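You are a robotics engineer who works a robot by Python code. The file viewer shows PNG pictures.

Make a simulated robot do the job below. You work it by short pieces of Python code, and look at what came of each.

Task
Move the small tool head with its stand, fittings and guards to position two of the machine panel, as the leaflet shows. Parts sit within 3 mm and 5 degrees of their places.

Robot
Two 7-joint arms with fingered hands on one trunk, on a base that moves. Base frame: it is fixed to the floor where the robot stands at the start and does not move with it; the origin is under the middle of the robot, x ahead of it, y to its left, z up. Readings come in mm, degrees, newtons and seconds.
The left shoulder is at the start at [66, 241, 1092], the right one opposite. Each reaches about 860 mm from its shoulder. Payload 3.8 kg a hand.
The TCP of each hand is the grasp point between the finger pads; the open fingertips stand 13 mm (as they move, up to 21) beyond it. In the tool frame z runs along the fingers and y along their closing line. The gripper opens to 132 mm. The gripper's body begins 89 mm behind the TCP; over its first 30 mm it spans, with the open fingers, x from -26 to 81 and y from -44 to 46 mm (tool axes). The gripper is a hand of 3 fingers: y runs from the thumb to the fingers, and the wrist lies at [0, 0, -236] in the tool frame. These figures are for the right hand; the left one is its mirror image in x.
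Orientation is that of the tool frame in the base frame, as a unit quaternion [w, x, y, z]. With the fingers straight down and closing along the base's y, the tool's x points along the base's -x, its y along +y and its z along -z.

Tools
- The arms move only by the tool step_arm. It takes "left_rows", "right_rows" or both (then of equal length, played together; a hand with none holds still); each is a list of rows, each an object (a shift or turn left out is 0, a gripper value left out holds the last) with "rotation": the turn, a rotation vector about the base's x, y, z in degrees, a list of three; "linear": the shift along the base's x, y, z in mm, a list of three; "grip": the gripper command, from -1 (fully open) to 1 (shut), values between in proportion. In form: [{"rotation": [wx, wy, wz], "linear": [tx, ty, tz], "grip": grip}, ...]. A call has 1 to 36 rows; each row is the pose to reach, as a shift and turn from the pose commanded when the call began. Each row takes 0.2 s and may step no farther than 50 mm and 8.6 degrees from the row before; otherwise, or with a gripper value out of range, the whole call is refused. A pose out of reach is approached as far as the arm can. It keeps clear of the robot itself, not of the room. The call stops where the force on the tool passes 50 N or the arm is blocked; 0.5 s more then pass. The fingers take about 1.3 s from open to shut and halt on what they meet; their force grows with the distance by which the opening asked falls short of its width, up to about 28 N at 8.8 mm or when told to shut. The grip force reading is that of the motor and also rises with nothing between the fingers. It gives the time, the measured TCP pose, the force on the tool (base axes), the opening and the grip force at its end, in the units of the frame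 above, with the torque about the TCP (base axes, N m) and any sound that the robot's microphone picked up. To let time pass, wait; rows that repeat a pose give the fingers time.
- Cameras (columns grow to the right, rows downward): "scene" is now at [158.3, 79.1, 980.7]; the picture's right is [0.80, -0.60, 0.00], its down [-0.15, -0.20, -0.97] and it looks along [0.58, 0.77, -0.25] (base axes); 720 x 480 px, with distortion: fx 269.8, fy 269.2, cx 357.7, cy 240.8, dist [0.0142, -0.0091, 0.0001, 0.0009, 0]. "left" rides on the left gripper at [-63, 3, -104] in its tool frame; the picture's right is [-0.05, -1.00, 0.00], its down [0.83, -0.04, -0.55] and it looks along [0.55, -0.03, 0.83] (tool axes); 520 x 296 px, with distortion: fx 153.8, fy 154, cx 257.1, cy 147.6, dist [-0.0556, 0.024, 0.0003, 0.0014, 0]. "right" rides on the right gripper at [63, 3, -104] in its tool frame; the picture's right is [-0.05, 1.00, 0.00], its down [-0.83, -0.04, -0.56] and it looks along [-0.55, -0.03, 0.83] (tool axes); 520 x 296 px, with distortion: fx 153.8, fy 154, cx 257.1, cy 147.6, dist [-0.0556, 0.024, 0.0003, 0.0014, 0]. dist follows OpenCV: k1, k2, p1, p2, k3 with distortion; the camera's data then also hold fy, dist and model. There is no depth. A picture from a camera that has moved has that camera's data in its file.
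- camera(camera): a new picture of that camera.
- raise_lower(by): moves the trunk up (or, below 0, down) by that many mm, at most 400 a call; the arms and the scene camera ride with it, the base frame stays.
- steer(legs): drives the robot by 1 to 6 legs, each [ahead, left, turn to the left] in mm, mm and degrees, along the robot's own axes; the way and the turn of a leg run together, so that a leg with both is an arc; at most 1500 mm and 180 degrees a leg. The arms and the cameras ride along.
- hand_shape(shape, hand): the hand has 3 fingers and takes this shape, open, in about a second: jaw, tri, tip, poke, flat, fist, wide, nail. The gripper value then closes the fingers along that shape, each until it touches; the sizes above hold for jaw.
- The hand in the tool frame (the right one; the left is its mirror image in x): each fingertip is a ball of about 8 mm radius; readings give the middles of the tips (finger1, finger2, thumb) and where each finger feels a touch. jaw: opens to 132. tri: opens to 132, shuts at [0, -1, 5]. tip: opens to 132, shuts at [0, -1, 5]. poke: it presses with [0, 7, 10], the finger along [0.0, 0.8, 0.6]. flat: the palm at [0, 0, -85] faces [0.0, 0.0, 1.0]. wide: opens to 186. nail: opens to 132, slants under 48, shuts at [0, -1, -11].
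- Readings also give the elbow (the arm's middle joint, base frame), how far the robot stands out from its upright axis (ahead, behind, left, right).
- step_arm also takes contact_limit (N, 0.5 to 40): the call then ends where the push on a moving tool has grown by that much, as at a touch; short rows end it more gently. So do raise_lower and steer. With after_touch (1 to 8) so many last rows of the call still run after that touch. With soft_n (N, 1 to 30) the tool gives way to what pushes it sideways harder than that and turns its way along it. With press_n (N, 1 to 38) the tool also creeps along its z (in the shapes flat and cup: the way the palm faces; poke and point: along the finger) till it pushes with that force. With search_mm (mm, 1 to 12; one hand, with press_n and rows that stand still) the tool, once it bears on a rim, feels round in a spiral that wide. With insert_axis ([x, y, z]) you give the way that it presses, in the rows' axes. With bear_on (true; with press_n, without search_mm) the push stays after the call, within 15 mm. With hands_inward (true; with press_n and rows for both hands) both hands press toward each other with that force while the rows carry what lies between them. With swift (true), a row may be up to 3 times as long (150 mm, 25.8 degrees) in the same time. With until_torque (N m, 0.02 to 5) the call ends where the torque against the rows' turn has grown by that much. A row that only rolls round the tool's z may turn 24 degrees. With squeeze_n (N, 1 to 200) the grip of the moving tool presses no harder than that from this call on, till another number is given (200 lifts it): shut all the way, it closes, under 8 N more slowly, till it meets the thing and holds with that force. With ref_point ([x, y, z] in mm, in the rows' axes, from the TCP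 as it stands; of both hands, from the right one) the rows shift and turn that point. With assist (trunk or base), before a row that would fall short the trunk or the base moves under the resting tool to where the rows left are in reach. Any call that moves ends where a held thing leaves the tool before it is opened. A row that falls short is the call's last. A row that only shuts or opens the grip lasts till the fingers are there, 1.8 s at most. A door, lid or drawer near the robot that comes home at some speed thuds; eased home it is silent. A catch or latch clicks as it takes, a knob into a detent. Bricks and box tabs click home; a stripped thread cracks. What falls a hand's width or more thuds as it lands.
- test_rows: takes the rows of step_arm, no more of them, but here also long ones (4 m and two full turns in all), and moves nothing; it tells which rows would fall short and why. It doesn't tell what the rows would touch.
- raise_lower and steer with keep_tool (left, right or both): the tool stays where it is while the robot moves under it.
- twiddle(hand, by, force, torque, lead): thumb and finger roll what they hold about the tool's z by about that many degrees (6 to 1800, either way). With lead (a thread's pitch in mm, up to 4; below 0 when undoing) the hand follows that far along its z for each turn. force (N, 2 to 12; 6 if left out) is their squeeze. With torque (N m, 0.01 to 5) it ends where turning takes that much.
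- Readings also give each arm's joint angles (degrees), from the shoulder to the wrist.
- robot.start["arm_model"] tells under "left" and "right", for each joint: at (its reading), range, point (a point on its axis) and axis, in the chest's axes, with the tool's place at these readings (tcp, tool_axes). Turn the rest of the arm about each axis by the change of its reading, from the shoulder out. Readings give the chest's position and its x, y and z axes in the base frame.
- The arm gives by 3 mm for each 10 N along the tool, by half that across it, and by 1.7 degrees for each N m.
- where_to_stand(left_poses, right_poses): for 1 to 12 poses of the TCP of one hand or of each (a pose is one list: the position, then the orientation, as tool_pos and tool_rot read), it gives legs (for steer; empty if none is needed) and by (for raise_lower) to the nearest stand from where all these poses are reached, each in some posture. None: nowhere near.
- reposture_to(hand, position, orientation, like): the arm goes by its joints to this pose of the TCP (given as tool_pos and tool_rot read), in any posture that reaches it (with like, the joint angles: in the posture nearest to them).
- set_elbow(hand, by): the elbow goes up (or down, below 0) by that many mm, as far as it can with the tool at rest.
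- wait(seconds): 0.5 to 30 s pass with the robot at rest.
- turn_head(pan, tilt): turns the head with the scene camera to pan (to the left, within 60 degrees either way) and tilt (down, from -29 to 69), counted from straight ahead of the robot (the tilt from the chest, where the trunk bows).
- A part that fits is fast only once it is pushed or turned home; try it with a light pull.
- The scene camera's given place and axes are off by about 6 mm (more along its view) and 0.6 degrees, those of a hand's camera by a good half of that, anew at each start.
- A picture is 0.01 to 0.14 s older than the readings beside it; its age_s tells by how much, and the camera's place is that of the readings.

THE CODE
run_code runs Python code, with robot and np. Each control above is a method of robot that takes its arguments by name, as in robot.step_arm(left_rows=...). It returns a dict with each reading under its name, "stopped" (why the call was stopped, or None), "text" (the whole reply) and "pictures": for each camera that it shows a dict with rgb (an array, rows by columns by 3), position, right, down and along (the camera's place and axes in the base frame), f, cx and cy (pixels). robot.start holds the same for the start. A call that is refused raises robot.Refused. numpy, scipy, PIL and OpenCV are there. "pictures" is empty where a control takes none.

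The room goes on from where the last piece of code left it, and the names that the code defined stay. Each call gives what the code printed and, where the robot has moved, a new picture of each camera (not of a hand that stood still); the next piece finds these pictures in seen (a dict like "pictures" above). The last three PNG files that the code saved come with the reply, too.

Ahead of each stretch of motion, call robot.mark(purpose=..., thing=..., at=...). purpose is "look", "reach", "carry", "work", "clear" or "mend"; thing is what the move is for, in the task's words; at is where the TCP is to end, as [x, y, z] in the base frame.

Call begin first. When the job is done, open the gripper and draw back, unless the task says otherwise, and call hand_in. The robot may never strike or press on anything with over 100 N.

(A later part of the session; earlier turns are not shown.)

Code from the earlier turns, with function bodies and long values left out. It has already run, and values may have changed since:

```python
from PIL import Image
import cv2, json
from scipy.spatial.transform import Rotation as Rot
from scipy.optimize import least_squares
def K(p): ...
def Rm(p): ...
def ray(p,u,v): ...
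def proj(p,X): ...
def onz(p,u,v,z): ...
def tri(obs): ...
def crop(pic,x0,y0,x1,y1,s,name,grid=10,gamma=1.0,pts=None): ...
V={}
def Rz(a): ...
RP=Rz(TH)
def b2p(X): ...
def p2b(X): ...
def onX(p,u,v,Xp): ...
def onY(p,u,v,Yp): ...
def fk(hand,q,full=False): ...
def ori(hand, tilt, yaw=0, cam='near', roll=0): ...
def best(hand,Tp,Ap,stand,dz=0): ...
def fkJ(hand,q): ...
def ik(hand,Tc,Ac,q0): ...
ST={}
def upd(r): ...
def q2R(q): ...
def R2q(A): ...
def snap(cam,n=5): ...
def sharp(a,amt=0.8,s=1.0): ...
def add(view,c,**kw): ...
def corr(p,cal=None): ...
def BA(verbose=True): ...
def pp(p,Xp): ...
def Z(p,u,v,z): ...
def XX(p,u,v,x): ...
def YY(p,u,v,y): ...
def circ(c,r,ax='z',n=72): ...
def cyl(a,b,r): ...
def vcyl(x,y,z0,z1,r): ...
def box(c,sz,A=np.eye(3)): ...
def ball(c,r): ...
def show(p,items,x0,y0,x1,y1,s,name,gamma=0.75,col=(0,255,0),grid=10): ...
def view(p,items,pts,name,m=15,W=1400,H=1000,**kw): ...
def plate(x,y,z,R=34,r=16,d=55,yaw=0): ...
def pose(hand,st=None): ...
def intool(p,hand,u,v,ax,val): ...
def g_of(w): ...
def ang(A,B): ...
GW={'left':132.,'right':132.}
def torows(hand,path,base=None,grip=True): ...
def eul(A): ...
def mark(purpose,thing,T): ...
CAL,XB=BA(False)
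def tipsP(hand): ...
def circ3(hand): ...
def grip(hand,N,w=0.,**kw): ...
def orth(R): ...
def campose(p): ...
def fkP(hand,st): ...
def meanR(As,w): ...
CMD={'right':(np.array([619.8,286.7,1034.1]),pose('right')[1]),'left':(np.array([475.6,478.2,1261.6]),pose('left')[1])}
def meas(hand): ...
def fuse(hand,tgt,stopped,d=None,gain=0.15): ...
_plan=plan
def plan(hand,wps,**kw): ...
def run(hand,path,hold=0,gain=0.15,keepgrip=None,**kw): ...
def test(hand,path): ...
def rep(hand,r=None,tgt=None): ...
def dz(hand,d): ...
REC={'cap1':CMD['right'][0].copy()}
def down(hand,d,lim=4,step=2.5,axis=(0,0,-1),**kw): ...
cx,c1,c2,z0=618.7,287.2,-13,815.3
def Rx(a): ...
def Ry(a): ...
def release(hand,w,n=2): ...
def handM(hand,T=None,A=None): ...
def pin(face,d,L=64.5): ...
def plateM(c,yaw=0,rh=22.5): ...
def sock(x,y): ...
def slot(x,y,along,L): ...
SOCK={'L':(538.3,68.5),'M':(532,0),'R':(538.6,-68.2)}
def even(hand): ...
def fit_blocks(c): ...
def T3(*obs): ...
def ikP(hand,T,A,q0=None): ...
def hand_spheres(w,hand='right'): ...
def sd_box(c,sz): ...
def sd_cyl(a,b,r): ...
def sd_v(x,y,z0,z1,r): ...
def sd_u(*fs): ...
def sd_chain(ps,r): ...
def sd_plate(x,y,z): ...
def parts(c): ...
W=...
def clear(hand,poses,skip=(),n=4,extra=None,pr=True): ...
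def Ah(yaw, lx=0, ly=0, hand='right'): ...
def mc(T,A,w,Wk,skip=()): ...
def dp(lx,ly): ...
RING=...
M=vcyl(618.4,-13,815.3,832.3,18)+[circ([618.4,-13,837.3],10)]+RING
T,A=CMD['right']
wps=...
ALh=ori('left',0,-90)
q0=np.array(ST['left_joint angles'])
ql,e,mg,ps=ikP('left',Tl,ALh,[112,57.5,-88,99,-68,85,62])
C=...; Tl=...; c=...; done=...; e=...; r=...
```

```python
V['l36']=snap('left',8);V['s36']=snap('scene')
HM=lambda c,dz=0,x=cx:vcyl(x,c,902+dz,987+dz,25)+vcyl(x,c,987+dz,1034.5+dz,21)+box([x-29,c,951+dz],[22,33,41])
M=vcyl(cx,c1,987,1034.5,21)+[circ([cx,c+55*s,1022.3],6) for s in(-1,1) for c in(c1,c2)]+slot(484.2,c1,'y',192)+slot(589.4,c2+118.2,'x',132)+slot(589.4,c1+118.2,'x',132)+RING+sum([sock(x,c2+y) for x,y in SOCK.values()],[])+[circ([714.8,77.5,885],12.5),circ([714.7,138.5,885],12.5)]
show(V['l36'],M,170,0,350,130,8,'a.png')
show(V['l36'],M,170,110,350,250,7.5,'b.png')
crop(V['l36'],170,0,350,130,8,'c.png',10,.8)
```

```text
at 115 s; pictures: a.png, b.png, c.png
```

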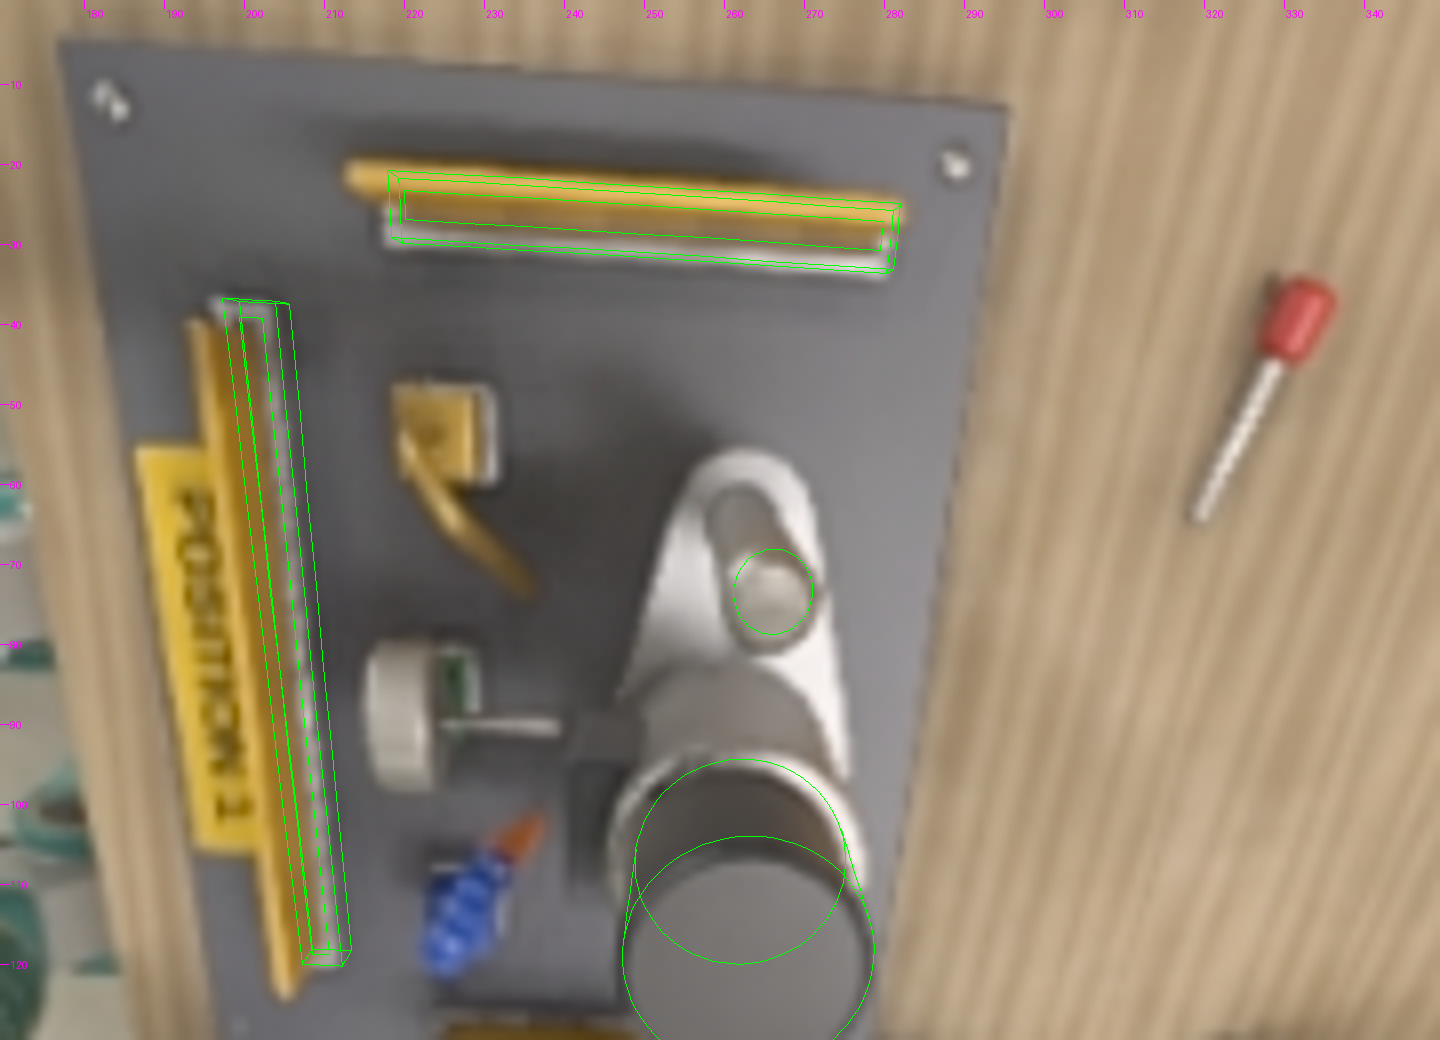

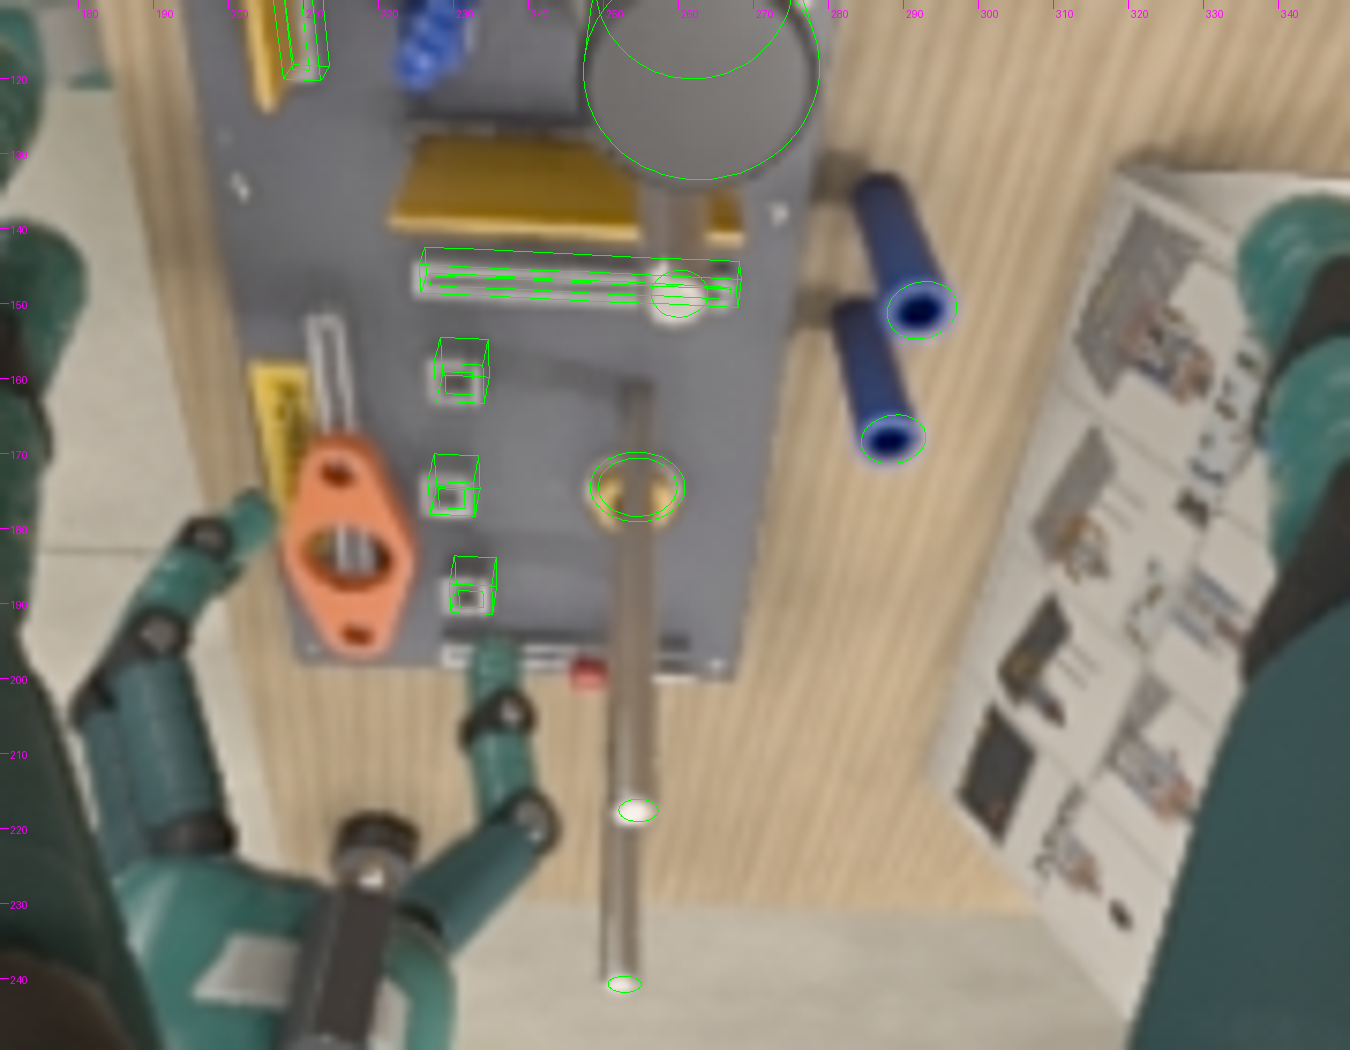

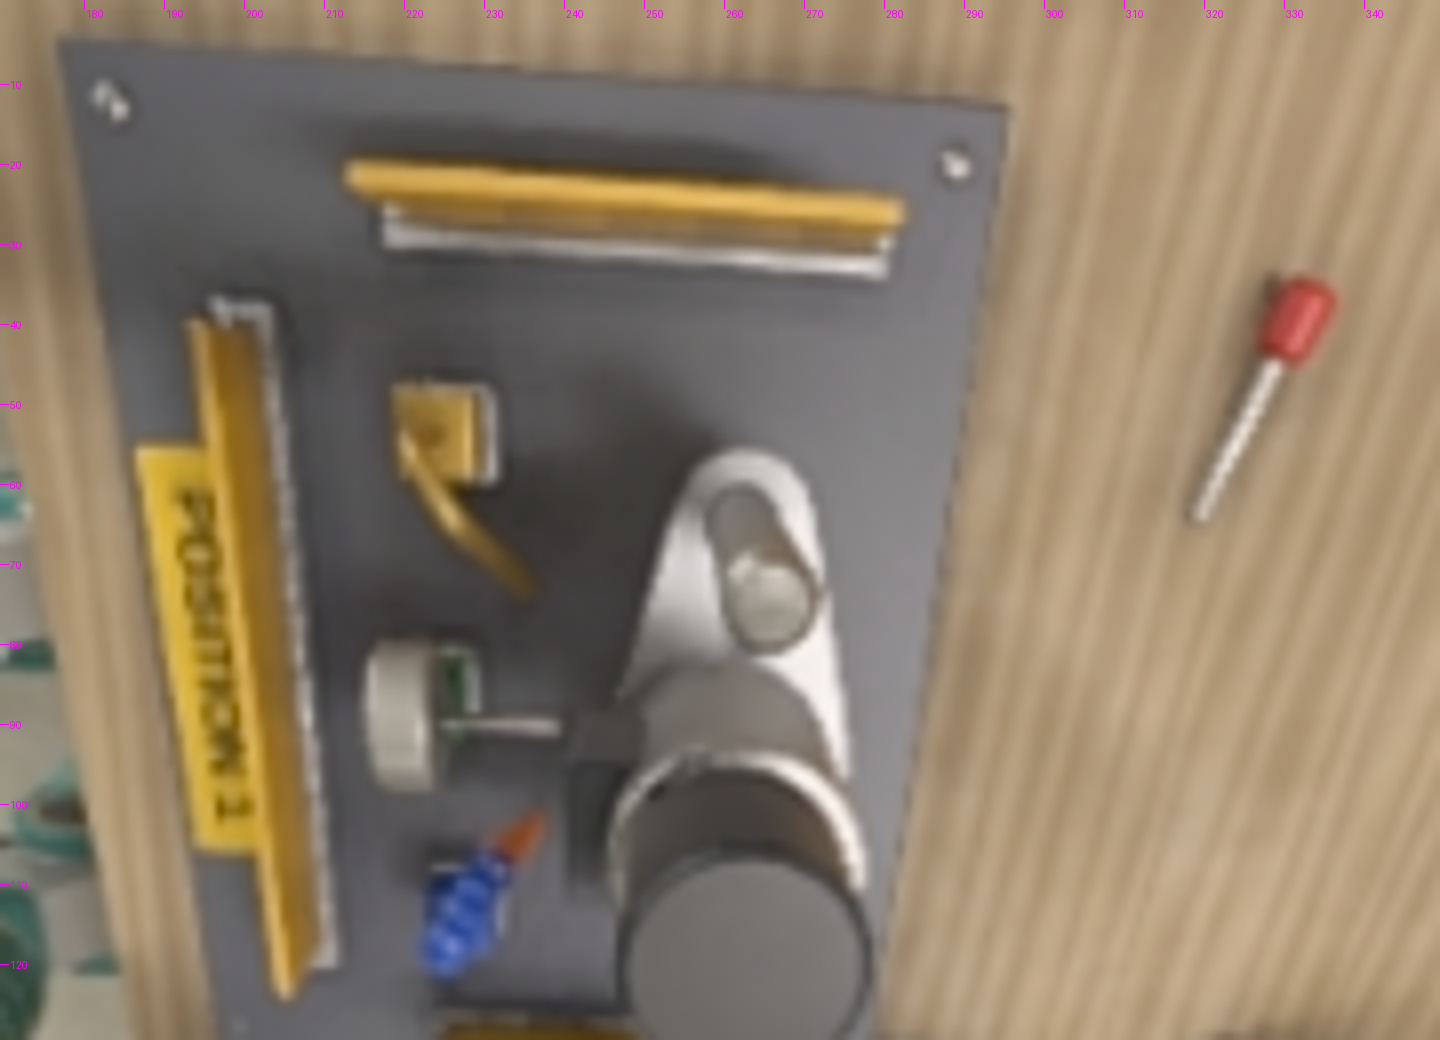

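```python
def resect(p,obs,prior=(2,2,2,.3,.3,.3)):
    d0=CAL[p['cam']].copy()
    def f(d):
        c=corr(p,{p['cam']:d});return np.r_[np.concatenate([(proj(c,p2b(X))[0]-[cr[0]+xy[0]/cr[2]-.5,cr[1]+xy[1]/cr[2]-.5])/.3 for X,cr,xy in obs]),(d-d0)/np.array(prior)]
    r=least_squares(f,d0,loss='soft_l1');print('resect',np.round(r.x,2).tolist(),'rms',round(np.sqrt((r.fun[:-6]**2).mean())*.3,2));return r.x
ca,cb=(170,0,8),(170,110,7.5)
CAL['left']=resect(V['l36'],[([cx,c1+55,1022.3],ca,(768,601)),([cx,c1-55,1022.3],cb,(675,297)),([cx,c2+55,1022.3],cb,(634,812)),([cx,c2-55,1022.3],cb,(622,985)),([538.3,c2+68.5,834],cb,(456,383)),([532,c2,834],cb,(449,498)),([538.6,c2-68.2,834],cb,(467,598)),([714.7,138.5,885],cb,(921,312)),([714.8,77.5,885],cb,(891,441)),(b2p(XB['BL1']),ca,(135,445)),(b2p(XB['BR1']),ca,(196,851)),([655.4,c1+111.2,829],ca,(887,279)),([523.4,c1+111.2,829],ca,(384,246))])
print('pinL tip',Z(V['l36'],170+1198/8-.5,521/8-.5,802),'knob',Z(V['l36'],170+1297/8-.5,321/8-.5,807.3))
Gh=np.array([619.7,287.2,1010.])
r=run('left',plan('left',[([619.7,287.2,1062],ALh,62,20),(Gh,ALh,58)],v=22),gain=.3)
V['l37']=snap('left');V['s37']=snap('scene')
M=handM('left')+HM(c1)
show(V['s37'],M,130,150,300,345,5,'a.png')
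show(V['l37'],M,170,60,340,210,6.5,'b.png')
```

```text
resect [-0.77, 0.59, -3.26, -0.31, -0.32, 0.1] rms 0.27
pinL tip [764.  344.4 802. ] knob [776.7 397.  807.3]
t=116.8 left p=[621.4, 287.4, 1008.9] F=[0.5, 1.0, -0.2] M=[-0.01, -0.01, -0.01] w=60.2 gf=6.1
   q [93.0, 53.8, -69.9, 101.5, -83.4, 92.0, 68.0] tips [[-13.2, 36.0, 5.0], [11.4, 36.0, 5.8], [0.1, -41.1, 4.3]]
   meas [ 620.7  287.4 1009.1] dev [ 1.   0.2 -0.9] rot [0.  0.  0.1] cmd [ 620.   287.2 1009.7]
at 117 s; pictures: scene, left, a.png, b.png
```

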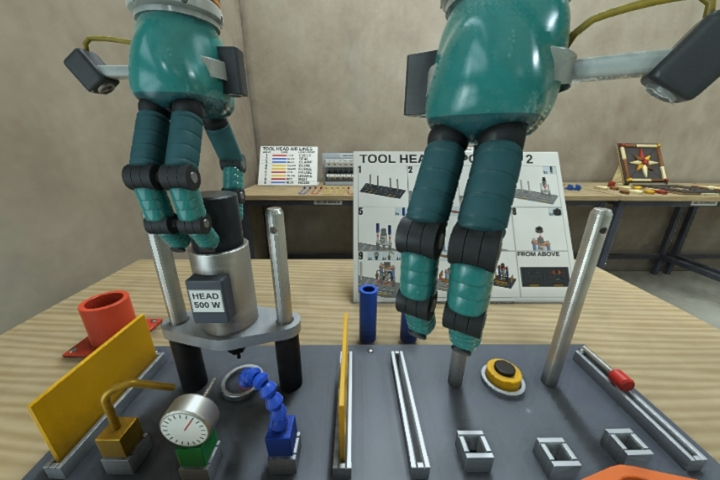

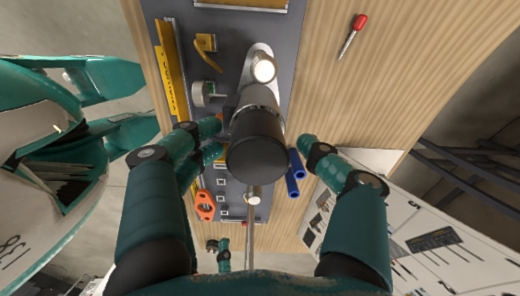

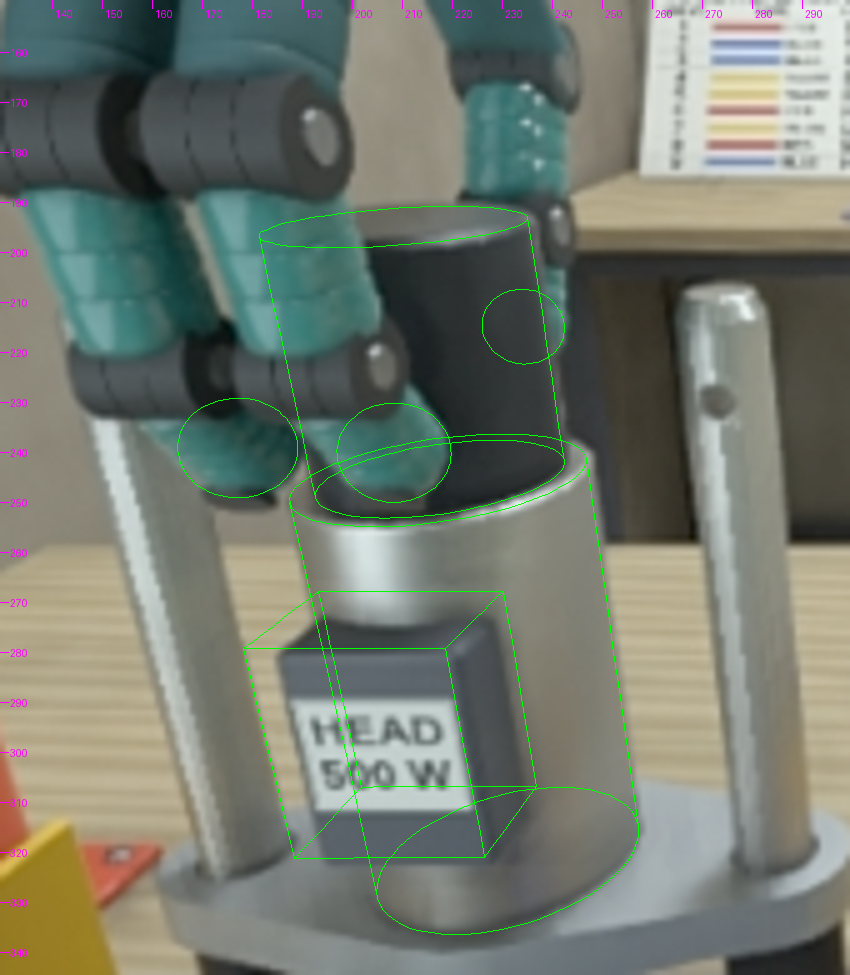

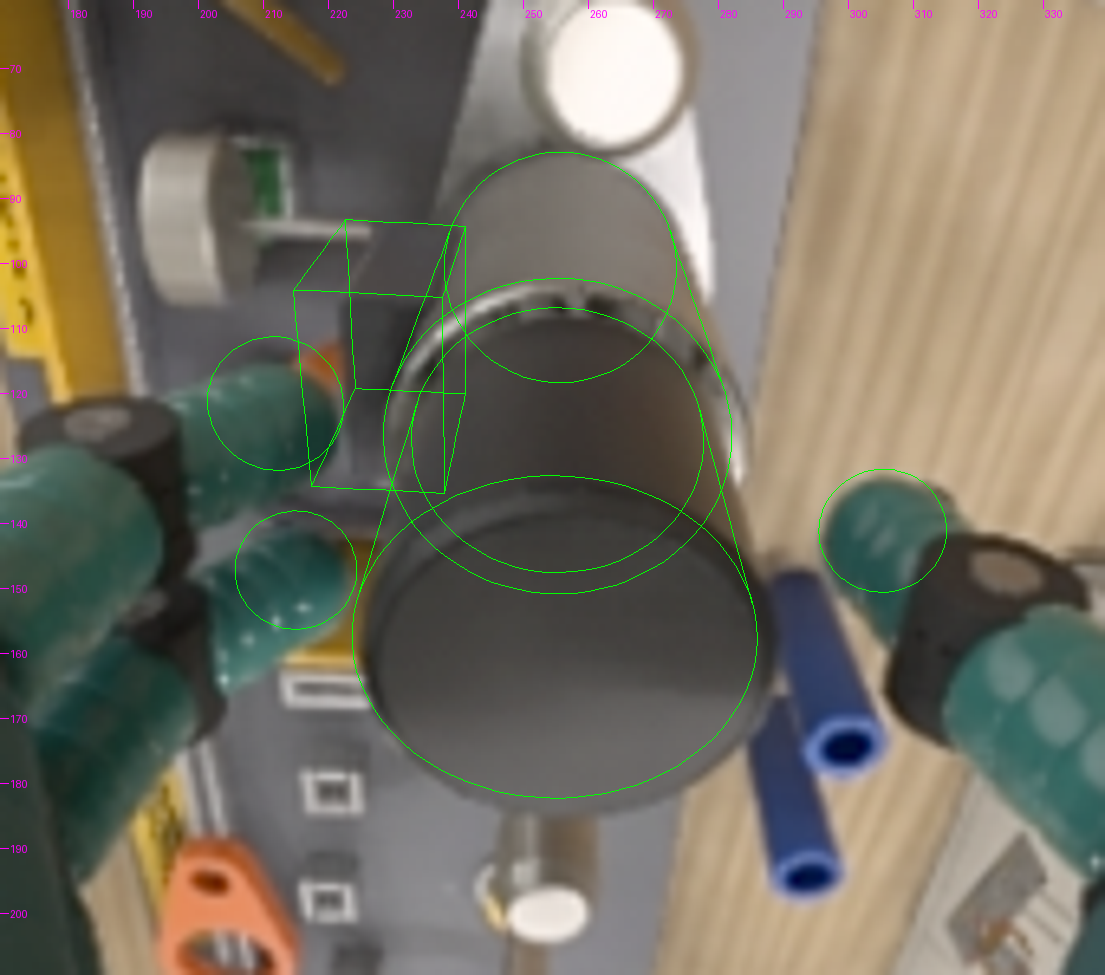

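```python
def grip(hand,N,shift=None):
    sh={'linear':[float(x) for x in p2b(shift)]} if shift is not None else {}
    rows=([dict(sh,grip=g_of(GW[hand]-4))] if sh else [])+[dict(sh,grip=1.0)]*3
    r=upd(robot.step_arm(**{hand+'_rows':rows},squeeze_n=N));GW[hand]=0.
    if sh: CMD[hand]=(CMD[hand][0]+np.array(shift),CMD[hand][1])
    if hand+'_touch' not in r: ST[hand+'_touch']=[]
    rep(hand,r);return r
r=grip('left',26,[1.0,0,0]);ct=circ3('left');REC['head1']=CMD['left']
V['l38']=snap('left');V['s38']=snap('scene')
show(V['s38'],HM(c1),130,150,300,365,4.6,'a.png')
```

```text
t=118.5 left p=[621.3, 286.4, 1009.9] F=[-0.0, -1.0, -1.1] M=[0.01, 0.09, -0.02] w=35.3 gf=26.4
   q [93.0, 53.7, -70.0, 101.2, -83.4, 92.1, 67.8] tips [[-12.1, 25.0, 5.0], [11.9, 25.3, 4.9], [0.8, -26.1, 3.5]]
   > left_mean force: [-0.52, 0.01, -0.23]
   > left_touch: [[-9.2, 19.7, 4.7], [9.6, 21.6, 5.0], [0.4, -20.6, 4.4]]
held centre tool [0.2 0.9 4.5] panel [ 620.4  286.2 1005.4] r 19.0
at 119 s; pictures: scene, left, a.png
```

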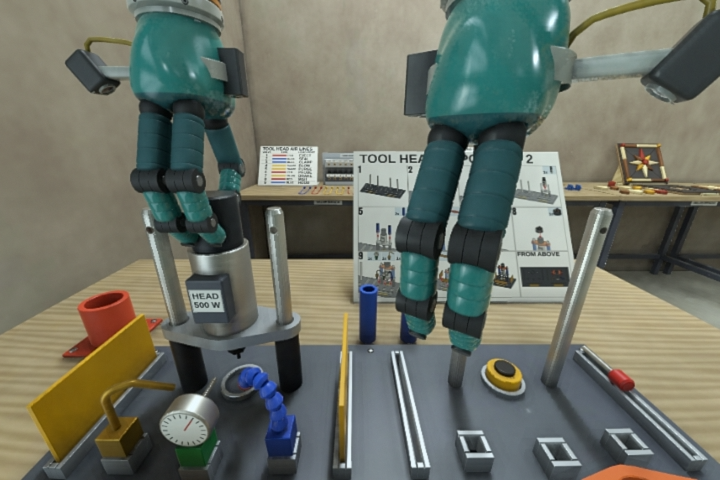

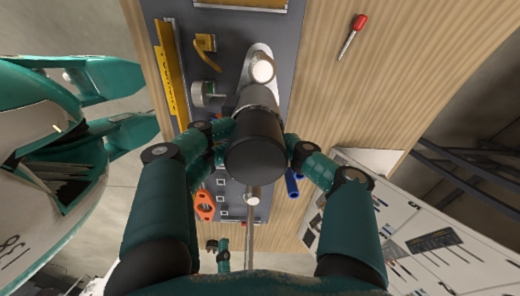

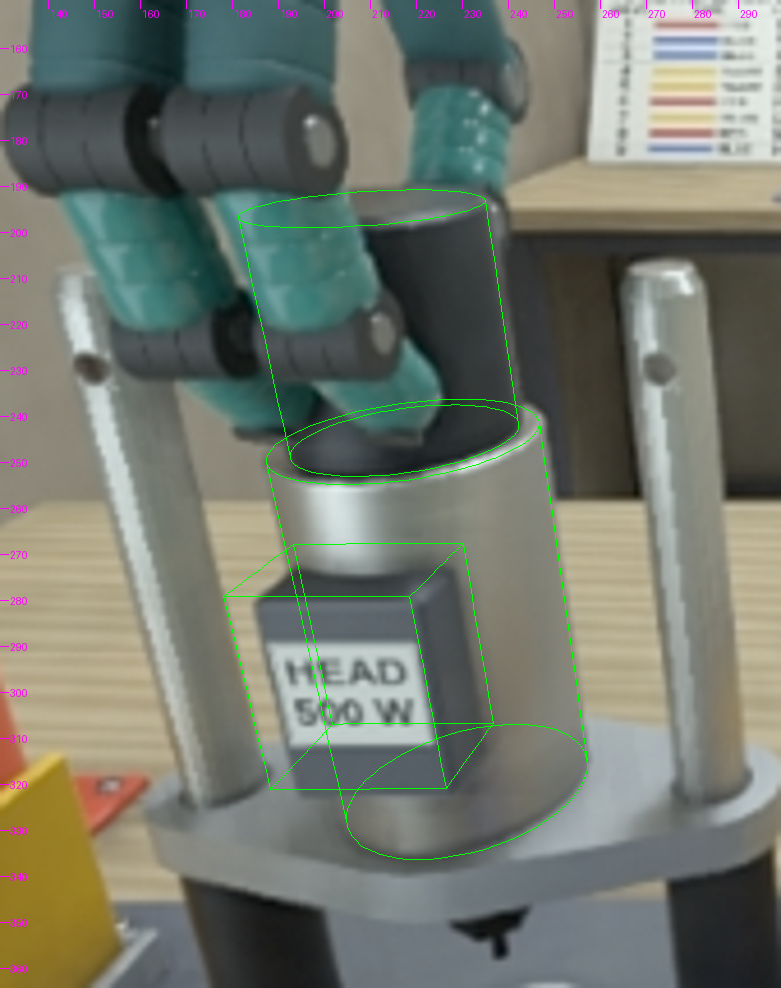

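```python
mark('carry','tool head',[530,520,1078])
r=run('left',plan('left',[(dz('left',64),ALh)],v=11),hold=2)
V['l39']=snap('left');V['s39']=snap('scene')
HM=lambda c,dz=0,x=cx:vcyl(x,c,901+dz,987+dz,25)+vcyl(x,c,987+dz,1034.5+dz,21)+box([x-27,c,950.5+dz],[18,30,40])
M=HM(c1,64)+vcyl(cx,c1,889+64,901+64,17)+plateM([cx,c1,895],rh=18)
show(V['s39'],M,130,100,310,365,4,'a.png')
show(V['l39'],M,170,40,340,210,6,'b.png')
```

```text
t=120.4 left p=[621.0, 285.9, 1075.1] F=[-1.0, -0.7, -10.7] M=[0.0, -0.02, 0.0] w=35.0 gf=26.0
   q [98.7, 54.4, -66.7, 98.4, -78.0, 98.0, 67.1] tips [[-12.1, 25.0, 5.0], [11.9, 25.3, 4.9], [0.8, -26.1, 3.5]]
   > left_mean force: [0.17, 0.02, -11.22]
   > left_touch: [[-8.9, 21.2, 4.8], [9.7, 21.9, 4.3], [0.0, -19.5, 3.7]]
   meas [ 621.2  286.6 1074. ] dev [ 0.2 -0.7  0.3] rot [ 0.1 -0.1  0.1] cmd [ 621.   287.1 1073.8]
at 120 s; pictures: scene, left, a.png, b.png
```

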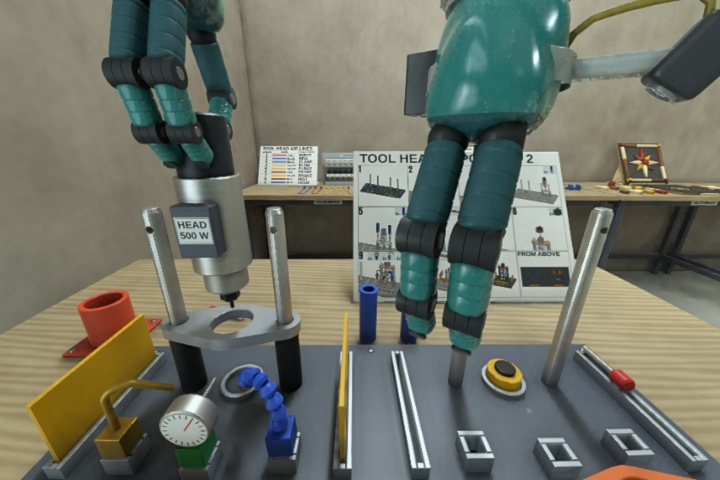

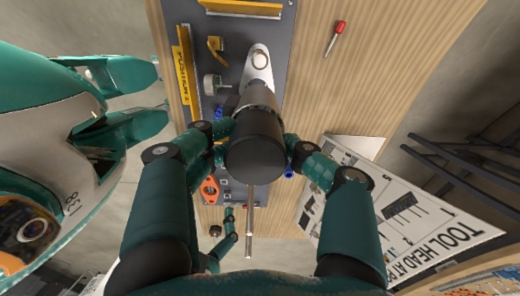

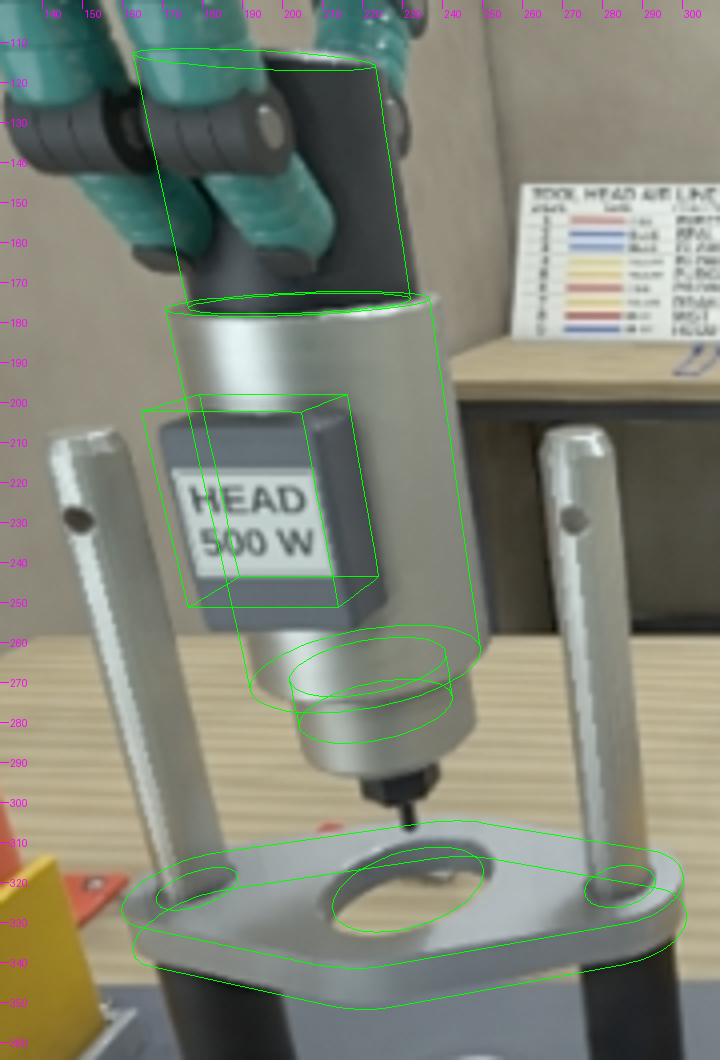

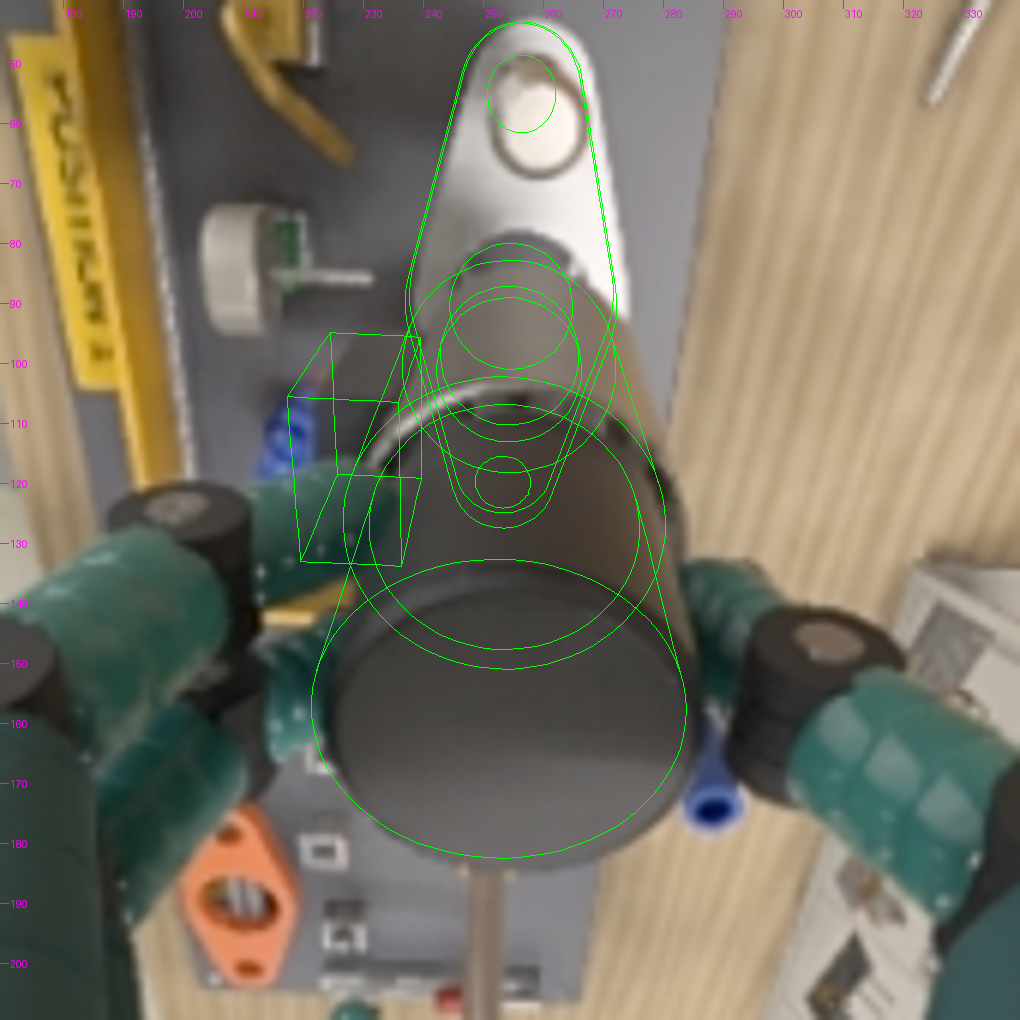

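```python
def headS(dz0=0):
    # held head as spheres in the left tool frame
    o=[(0,1,z,25) for z in np.linspace(45,90,5)]+[(0,1,115,18),(0,1,148,7)]+[(x,28,z,9) for x in(-7,7) for z in(47,60,72)]
    return np.array(o,float)
del W['head']
wps=[([545,290,1078],ALh,None,35),([545,530,1078],ALh)]
clear('left',[(T,A,36) for T,A,w in _plan('left',wps,start=CMD['left'],v=8)],extra=headS())
path=plan('left',wps,v=30,acc=8);test('left',path)
r=run('left',path,gain=.3)
V['l40']=snap('left',8)
def shiftpx(a,b,box_):
    x0,y0,x1,y1=box_;g=lambda p:cv2.cvtColor(p['rgb'],cv2.COLOR_RGB2GRAY).astype(np.float32)
    ims=[np.array(Image.fromarray(p['rgb'][y0:y1,x0:x1]).resize(((x1-x0)*7,(y1-y0)*7),Image.BICUBIC)) for p in(a,b)]
    im=np.c_['1',ims[0],ims[1]].copy()
    for y in range(0,im.shape[0],70): im[y,::6]=(0,255,0)
    Image.fromarray((255*(im/255.)**.7).astype(np.uint8)).save('c.png')
shiftpx(V['l38'],V['l40'],(205,80,305,200))
```

```text
clear: grey 17.1 (held), post1L 22.0 (held), post1R 22.5 (held), brass 26.0 (held)
15 rows: every row is in reach
t=123.9 left p=[545.1, 531.7, 1078.1] F=[-0.2, -0.9, -10.8] M=[0.02, -0.03, 0.03] w=35.2 gf=26.3
   q [82.7, 96.4, -59.3, 113.3, -72.1, 95.7, 39.2] tips [[-12.1, 25.0, 5.0], [11.9, 25.3, 4.9], [0.8, -26.1, 3.5]]
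   > left_touch: [[-8.9, 20.1, 4.2], [9.1, 21.4, 4.9], [-0.3, -20.6, 3.9]]
   meas [ 544.4  531.6 1077.6] dev [-0.6  1.6 -0.4] rot [-0.1  0.2  0. ] cmd [ 544.8  530.5 1077.9]
at 124 s; pictures: scene, left, c.png
```

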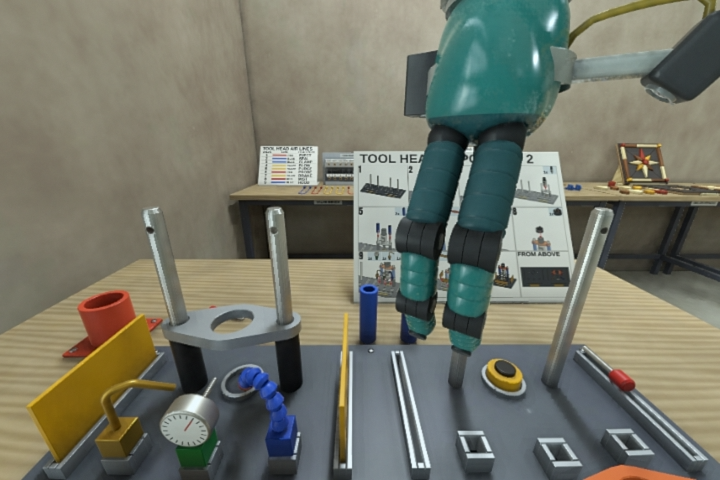

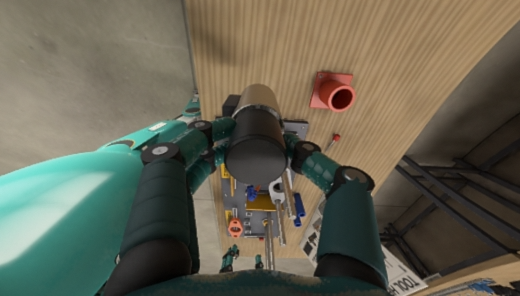

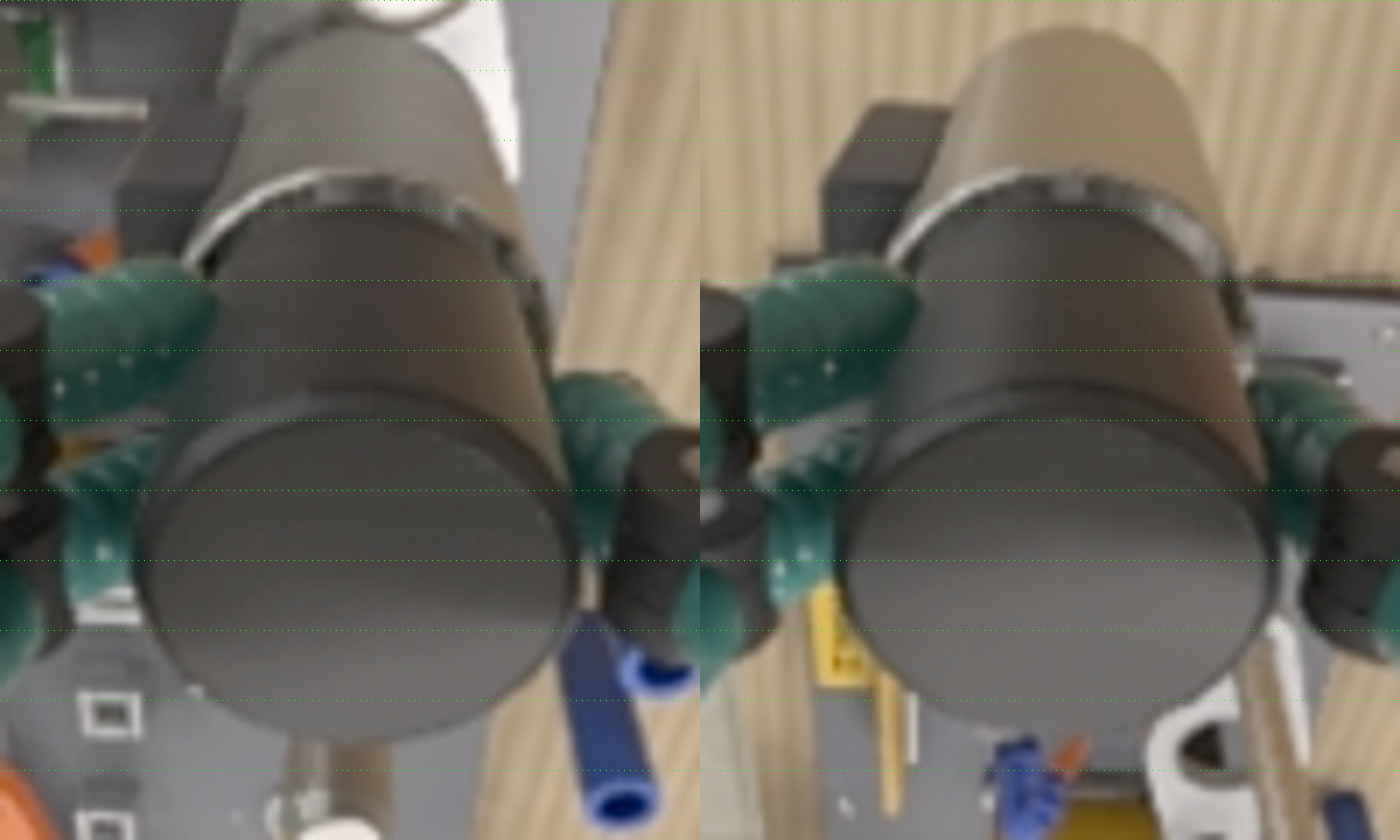

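```python
Ag=Ah(64);Gg=np.array([cx+0.5,c1,899.5])
wps=[([560,200,1040],Ag,74,50),([cx+.5,c1,1045],Ag,76,25),([cx+.5,c1,990],Ag,76,10),(Gg+[0,0,16],Ag,76)]
o=clear('right',_plan('right',wps+[(Gg,Ag,76)],start=CMD['right'],v=8,w=3),skip=('grey',),n=5)
path=plan('right',wps,v=38);test('right',path)
if o[0][1][0]>0:
    mark('reach','grey lower plate',Gg)
    r=run('right',path,gain=.3)
    V['s41']=snap('scene');V['r41']=snap('right')
    M=handM('right')+plateM([cx,c1,895],rh=19)+vcyl(cx,c1-55,901,1019,8)+vcyl(cx,c1+55,901,1019,8)
    show(V['s41'],M,120,150,330,370,4.6,'a.png')
    show(V['r41'],M,140,10,370,230,4.6,'b.png')
```

```text
clear: post1L 3.1 (box), post1R 8.9 (cam), gauge 12.6 (nail), brass 14.6 (nail), blackL 22.8 (finger0)
14 rows: every row is in reach
t=127.6 right p=[619.7, 286.5, 914.7] F=[-0.5, 0.0, -1.0] M=[-0.02, 0.01, -0.01] w=74.3 gf=0.2
   q [95.9, 8.3, -74.6, 63.5, 86.4, -86.8, -80.3] tips [[11.8, 45.0, 5.8], [-11.7, 44.7, 4.6], [0.0, -46.4, 4.1]]
   meas [619.  287.1 913.4] dev [-0.2 -0.1 -2.1] rot [ 0.1  0.2 -0.1] cmd [619.2 287.2 914.9]
at 128 s; pictures: scene, right, a.png, b.png
```

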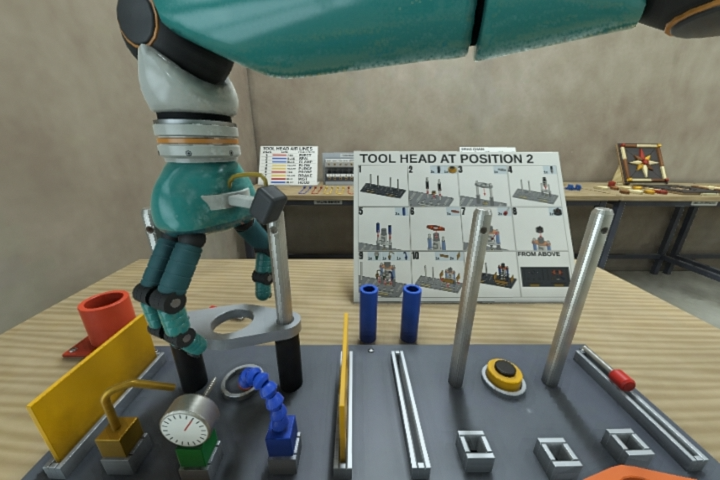

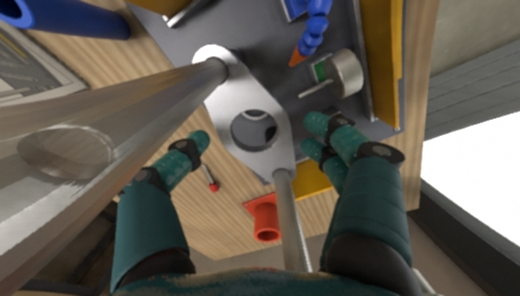

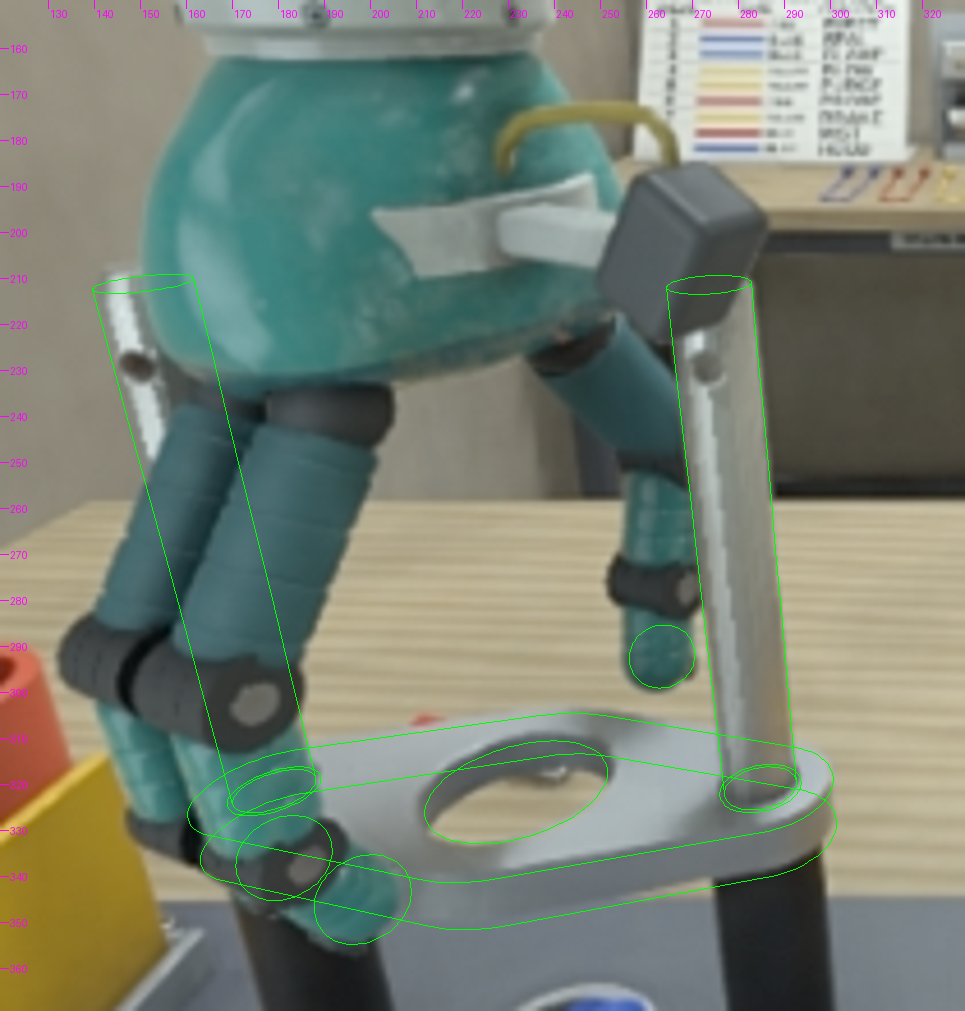

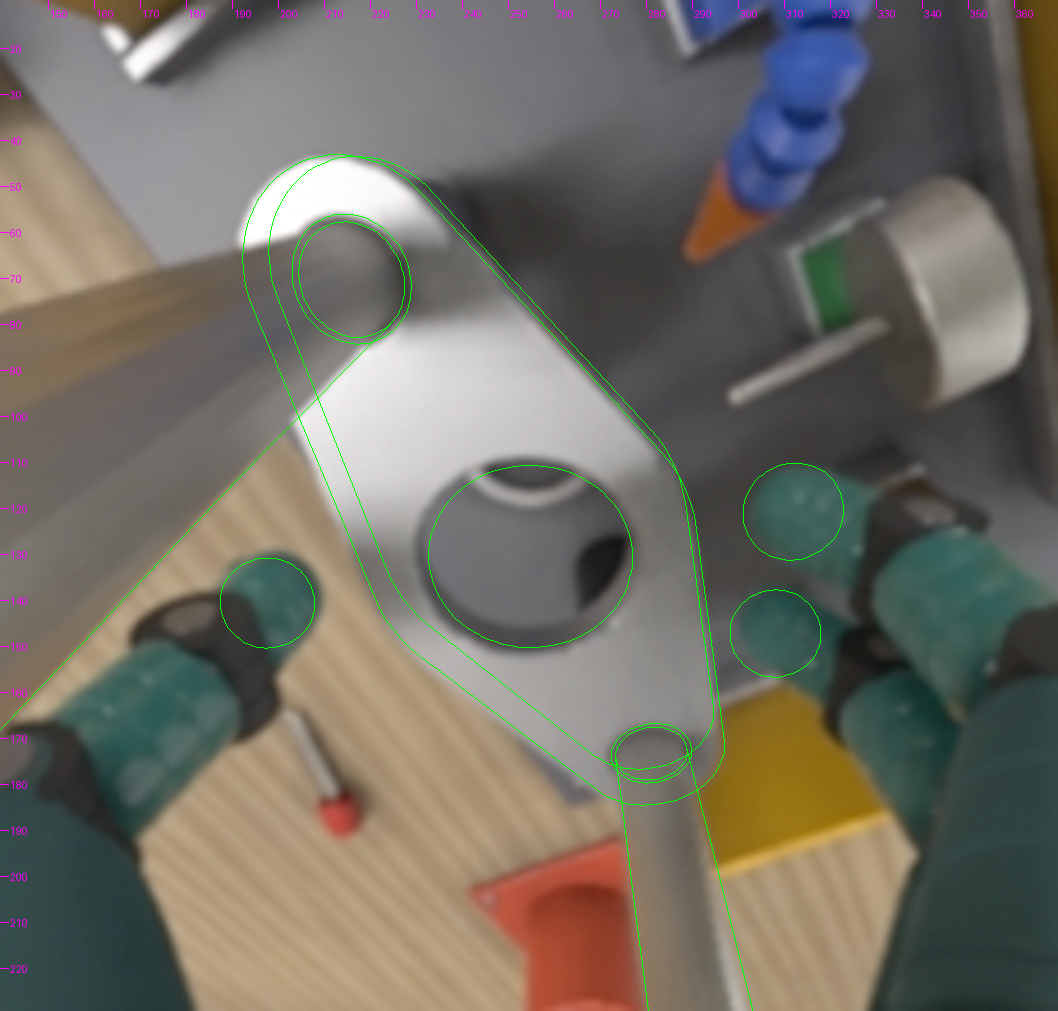

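```python
r=run('right',plan('right',[([cx+.6,c1,900.4],Ag,74)],v=8))
r=grip('right',18);REC['grey1']=CMD['right']
V['s42']=snap('scene');V['r42']=snap('right');V['l42']=snap('left')
M=plateM([cx,c1,896],rh=20)
show(V['s42'],M,130,260,320,380,7,'a.png')
show(V['r42'],M,140,10,370,230,4.6,'b.png')
shiftpx(V['l40'],V['l42'],(205,80,305,200))
```

```text
t=128.7 right p=[619.5, 287.0, 901.8] F=[-0.0, -0.5, -0.1] M=[0.03, 0.03, 0.0] w=74.3 gf=0.1
   q [95.6, 7.9, -76.8, 62.8, 87.1, -84.7, -80.6] tips [[11.8, 45.0, 5.8], [-11.7, 44.7, 4.6], [0.0, -46.4, 4.1]]
   meas [618.6 287.7 901.4] dev [-0.7  0.5  1. ] rot [ 0.1  0.2 -0.1] cmd [619.2 287.3 900.5]
t=130.2 right p=[619.8, 286.9, 901.9] F=[0.3, 0.2, -0.8] M=[-0.01, -0.04, 0.02] w=57.3 gf=18.1
   q [95.6, 7.9, -76.8, 62.8, 87.1, -84.7, -80.6] tips [[12.4, 34.3, 5.0], [-12.1, 39.6, 4.8], [0.3, -37.6, 3.7]]
   > right_mean force: [-0.21, 0.09, 0.09]
   > right_touch: [[9.3, 28.6, 5.4], [-12.2, 33.1, 5.2], [1.4, -32.5, 4.0]]
at 130 s; pictures: scene, right, a.png, b.png, c.png
```

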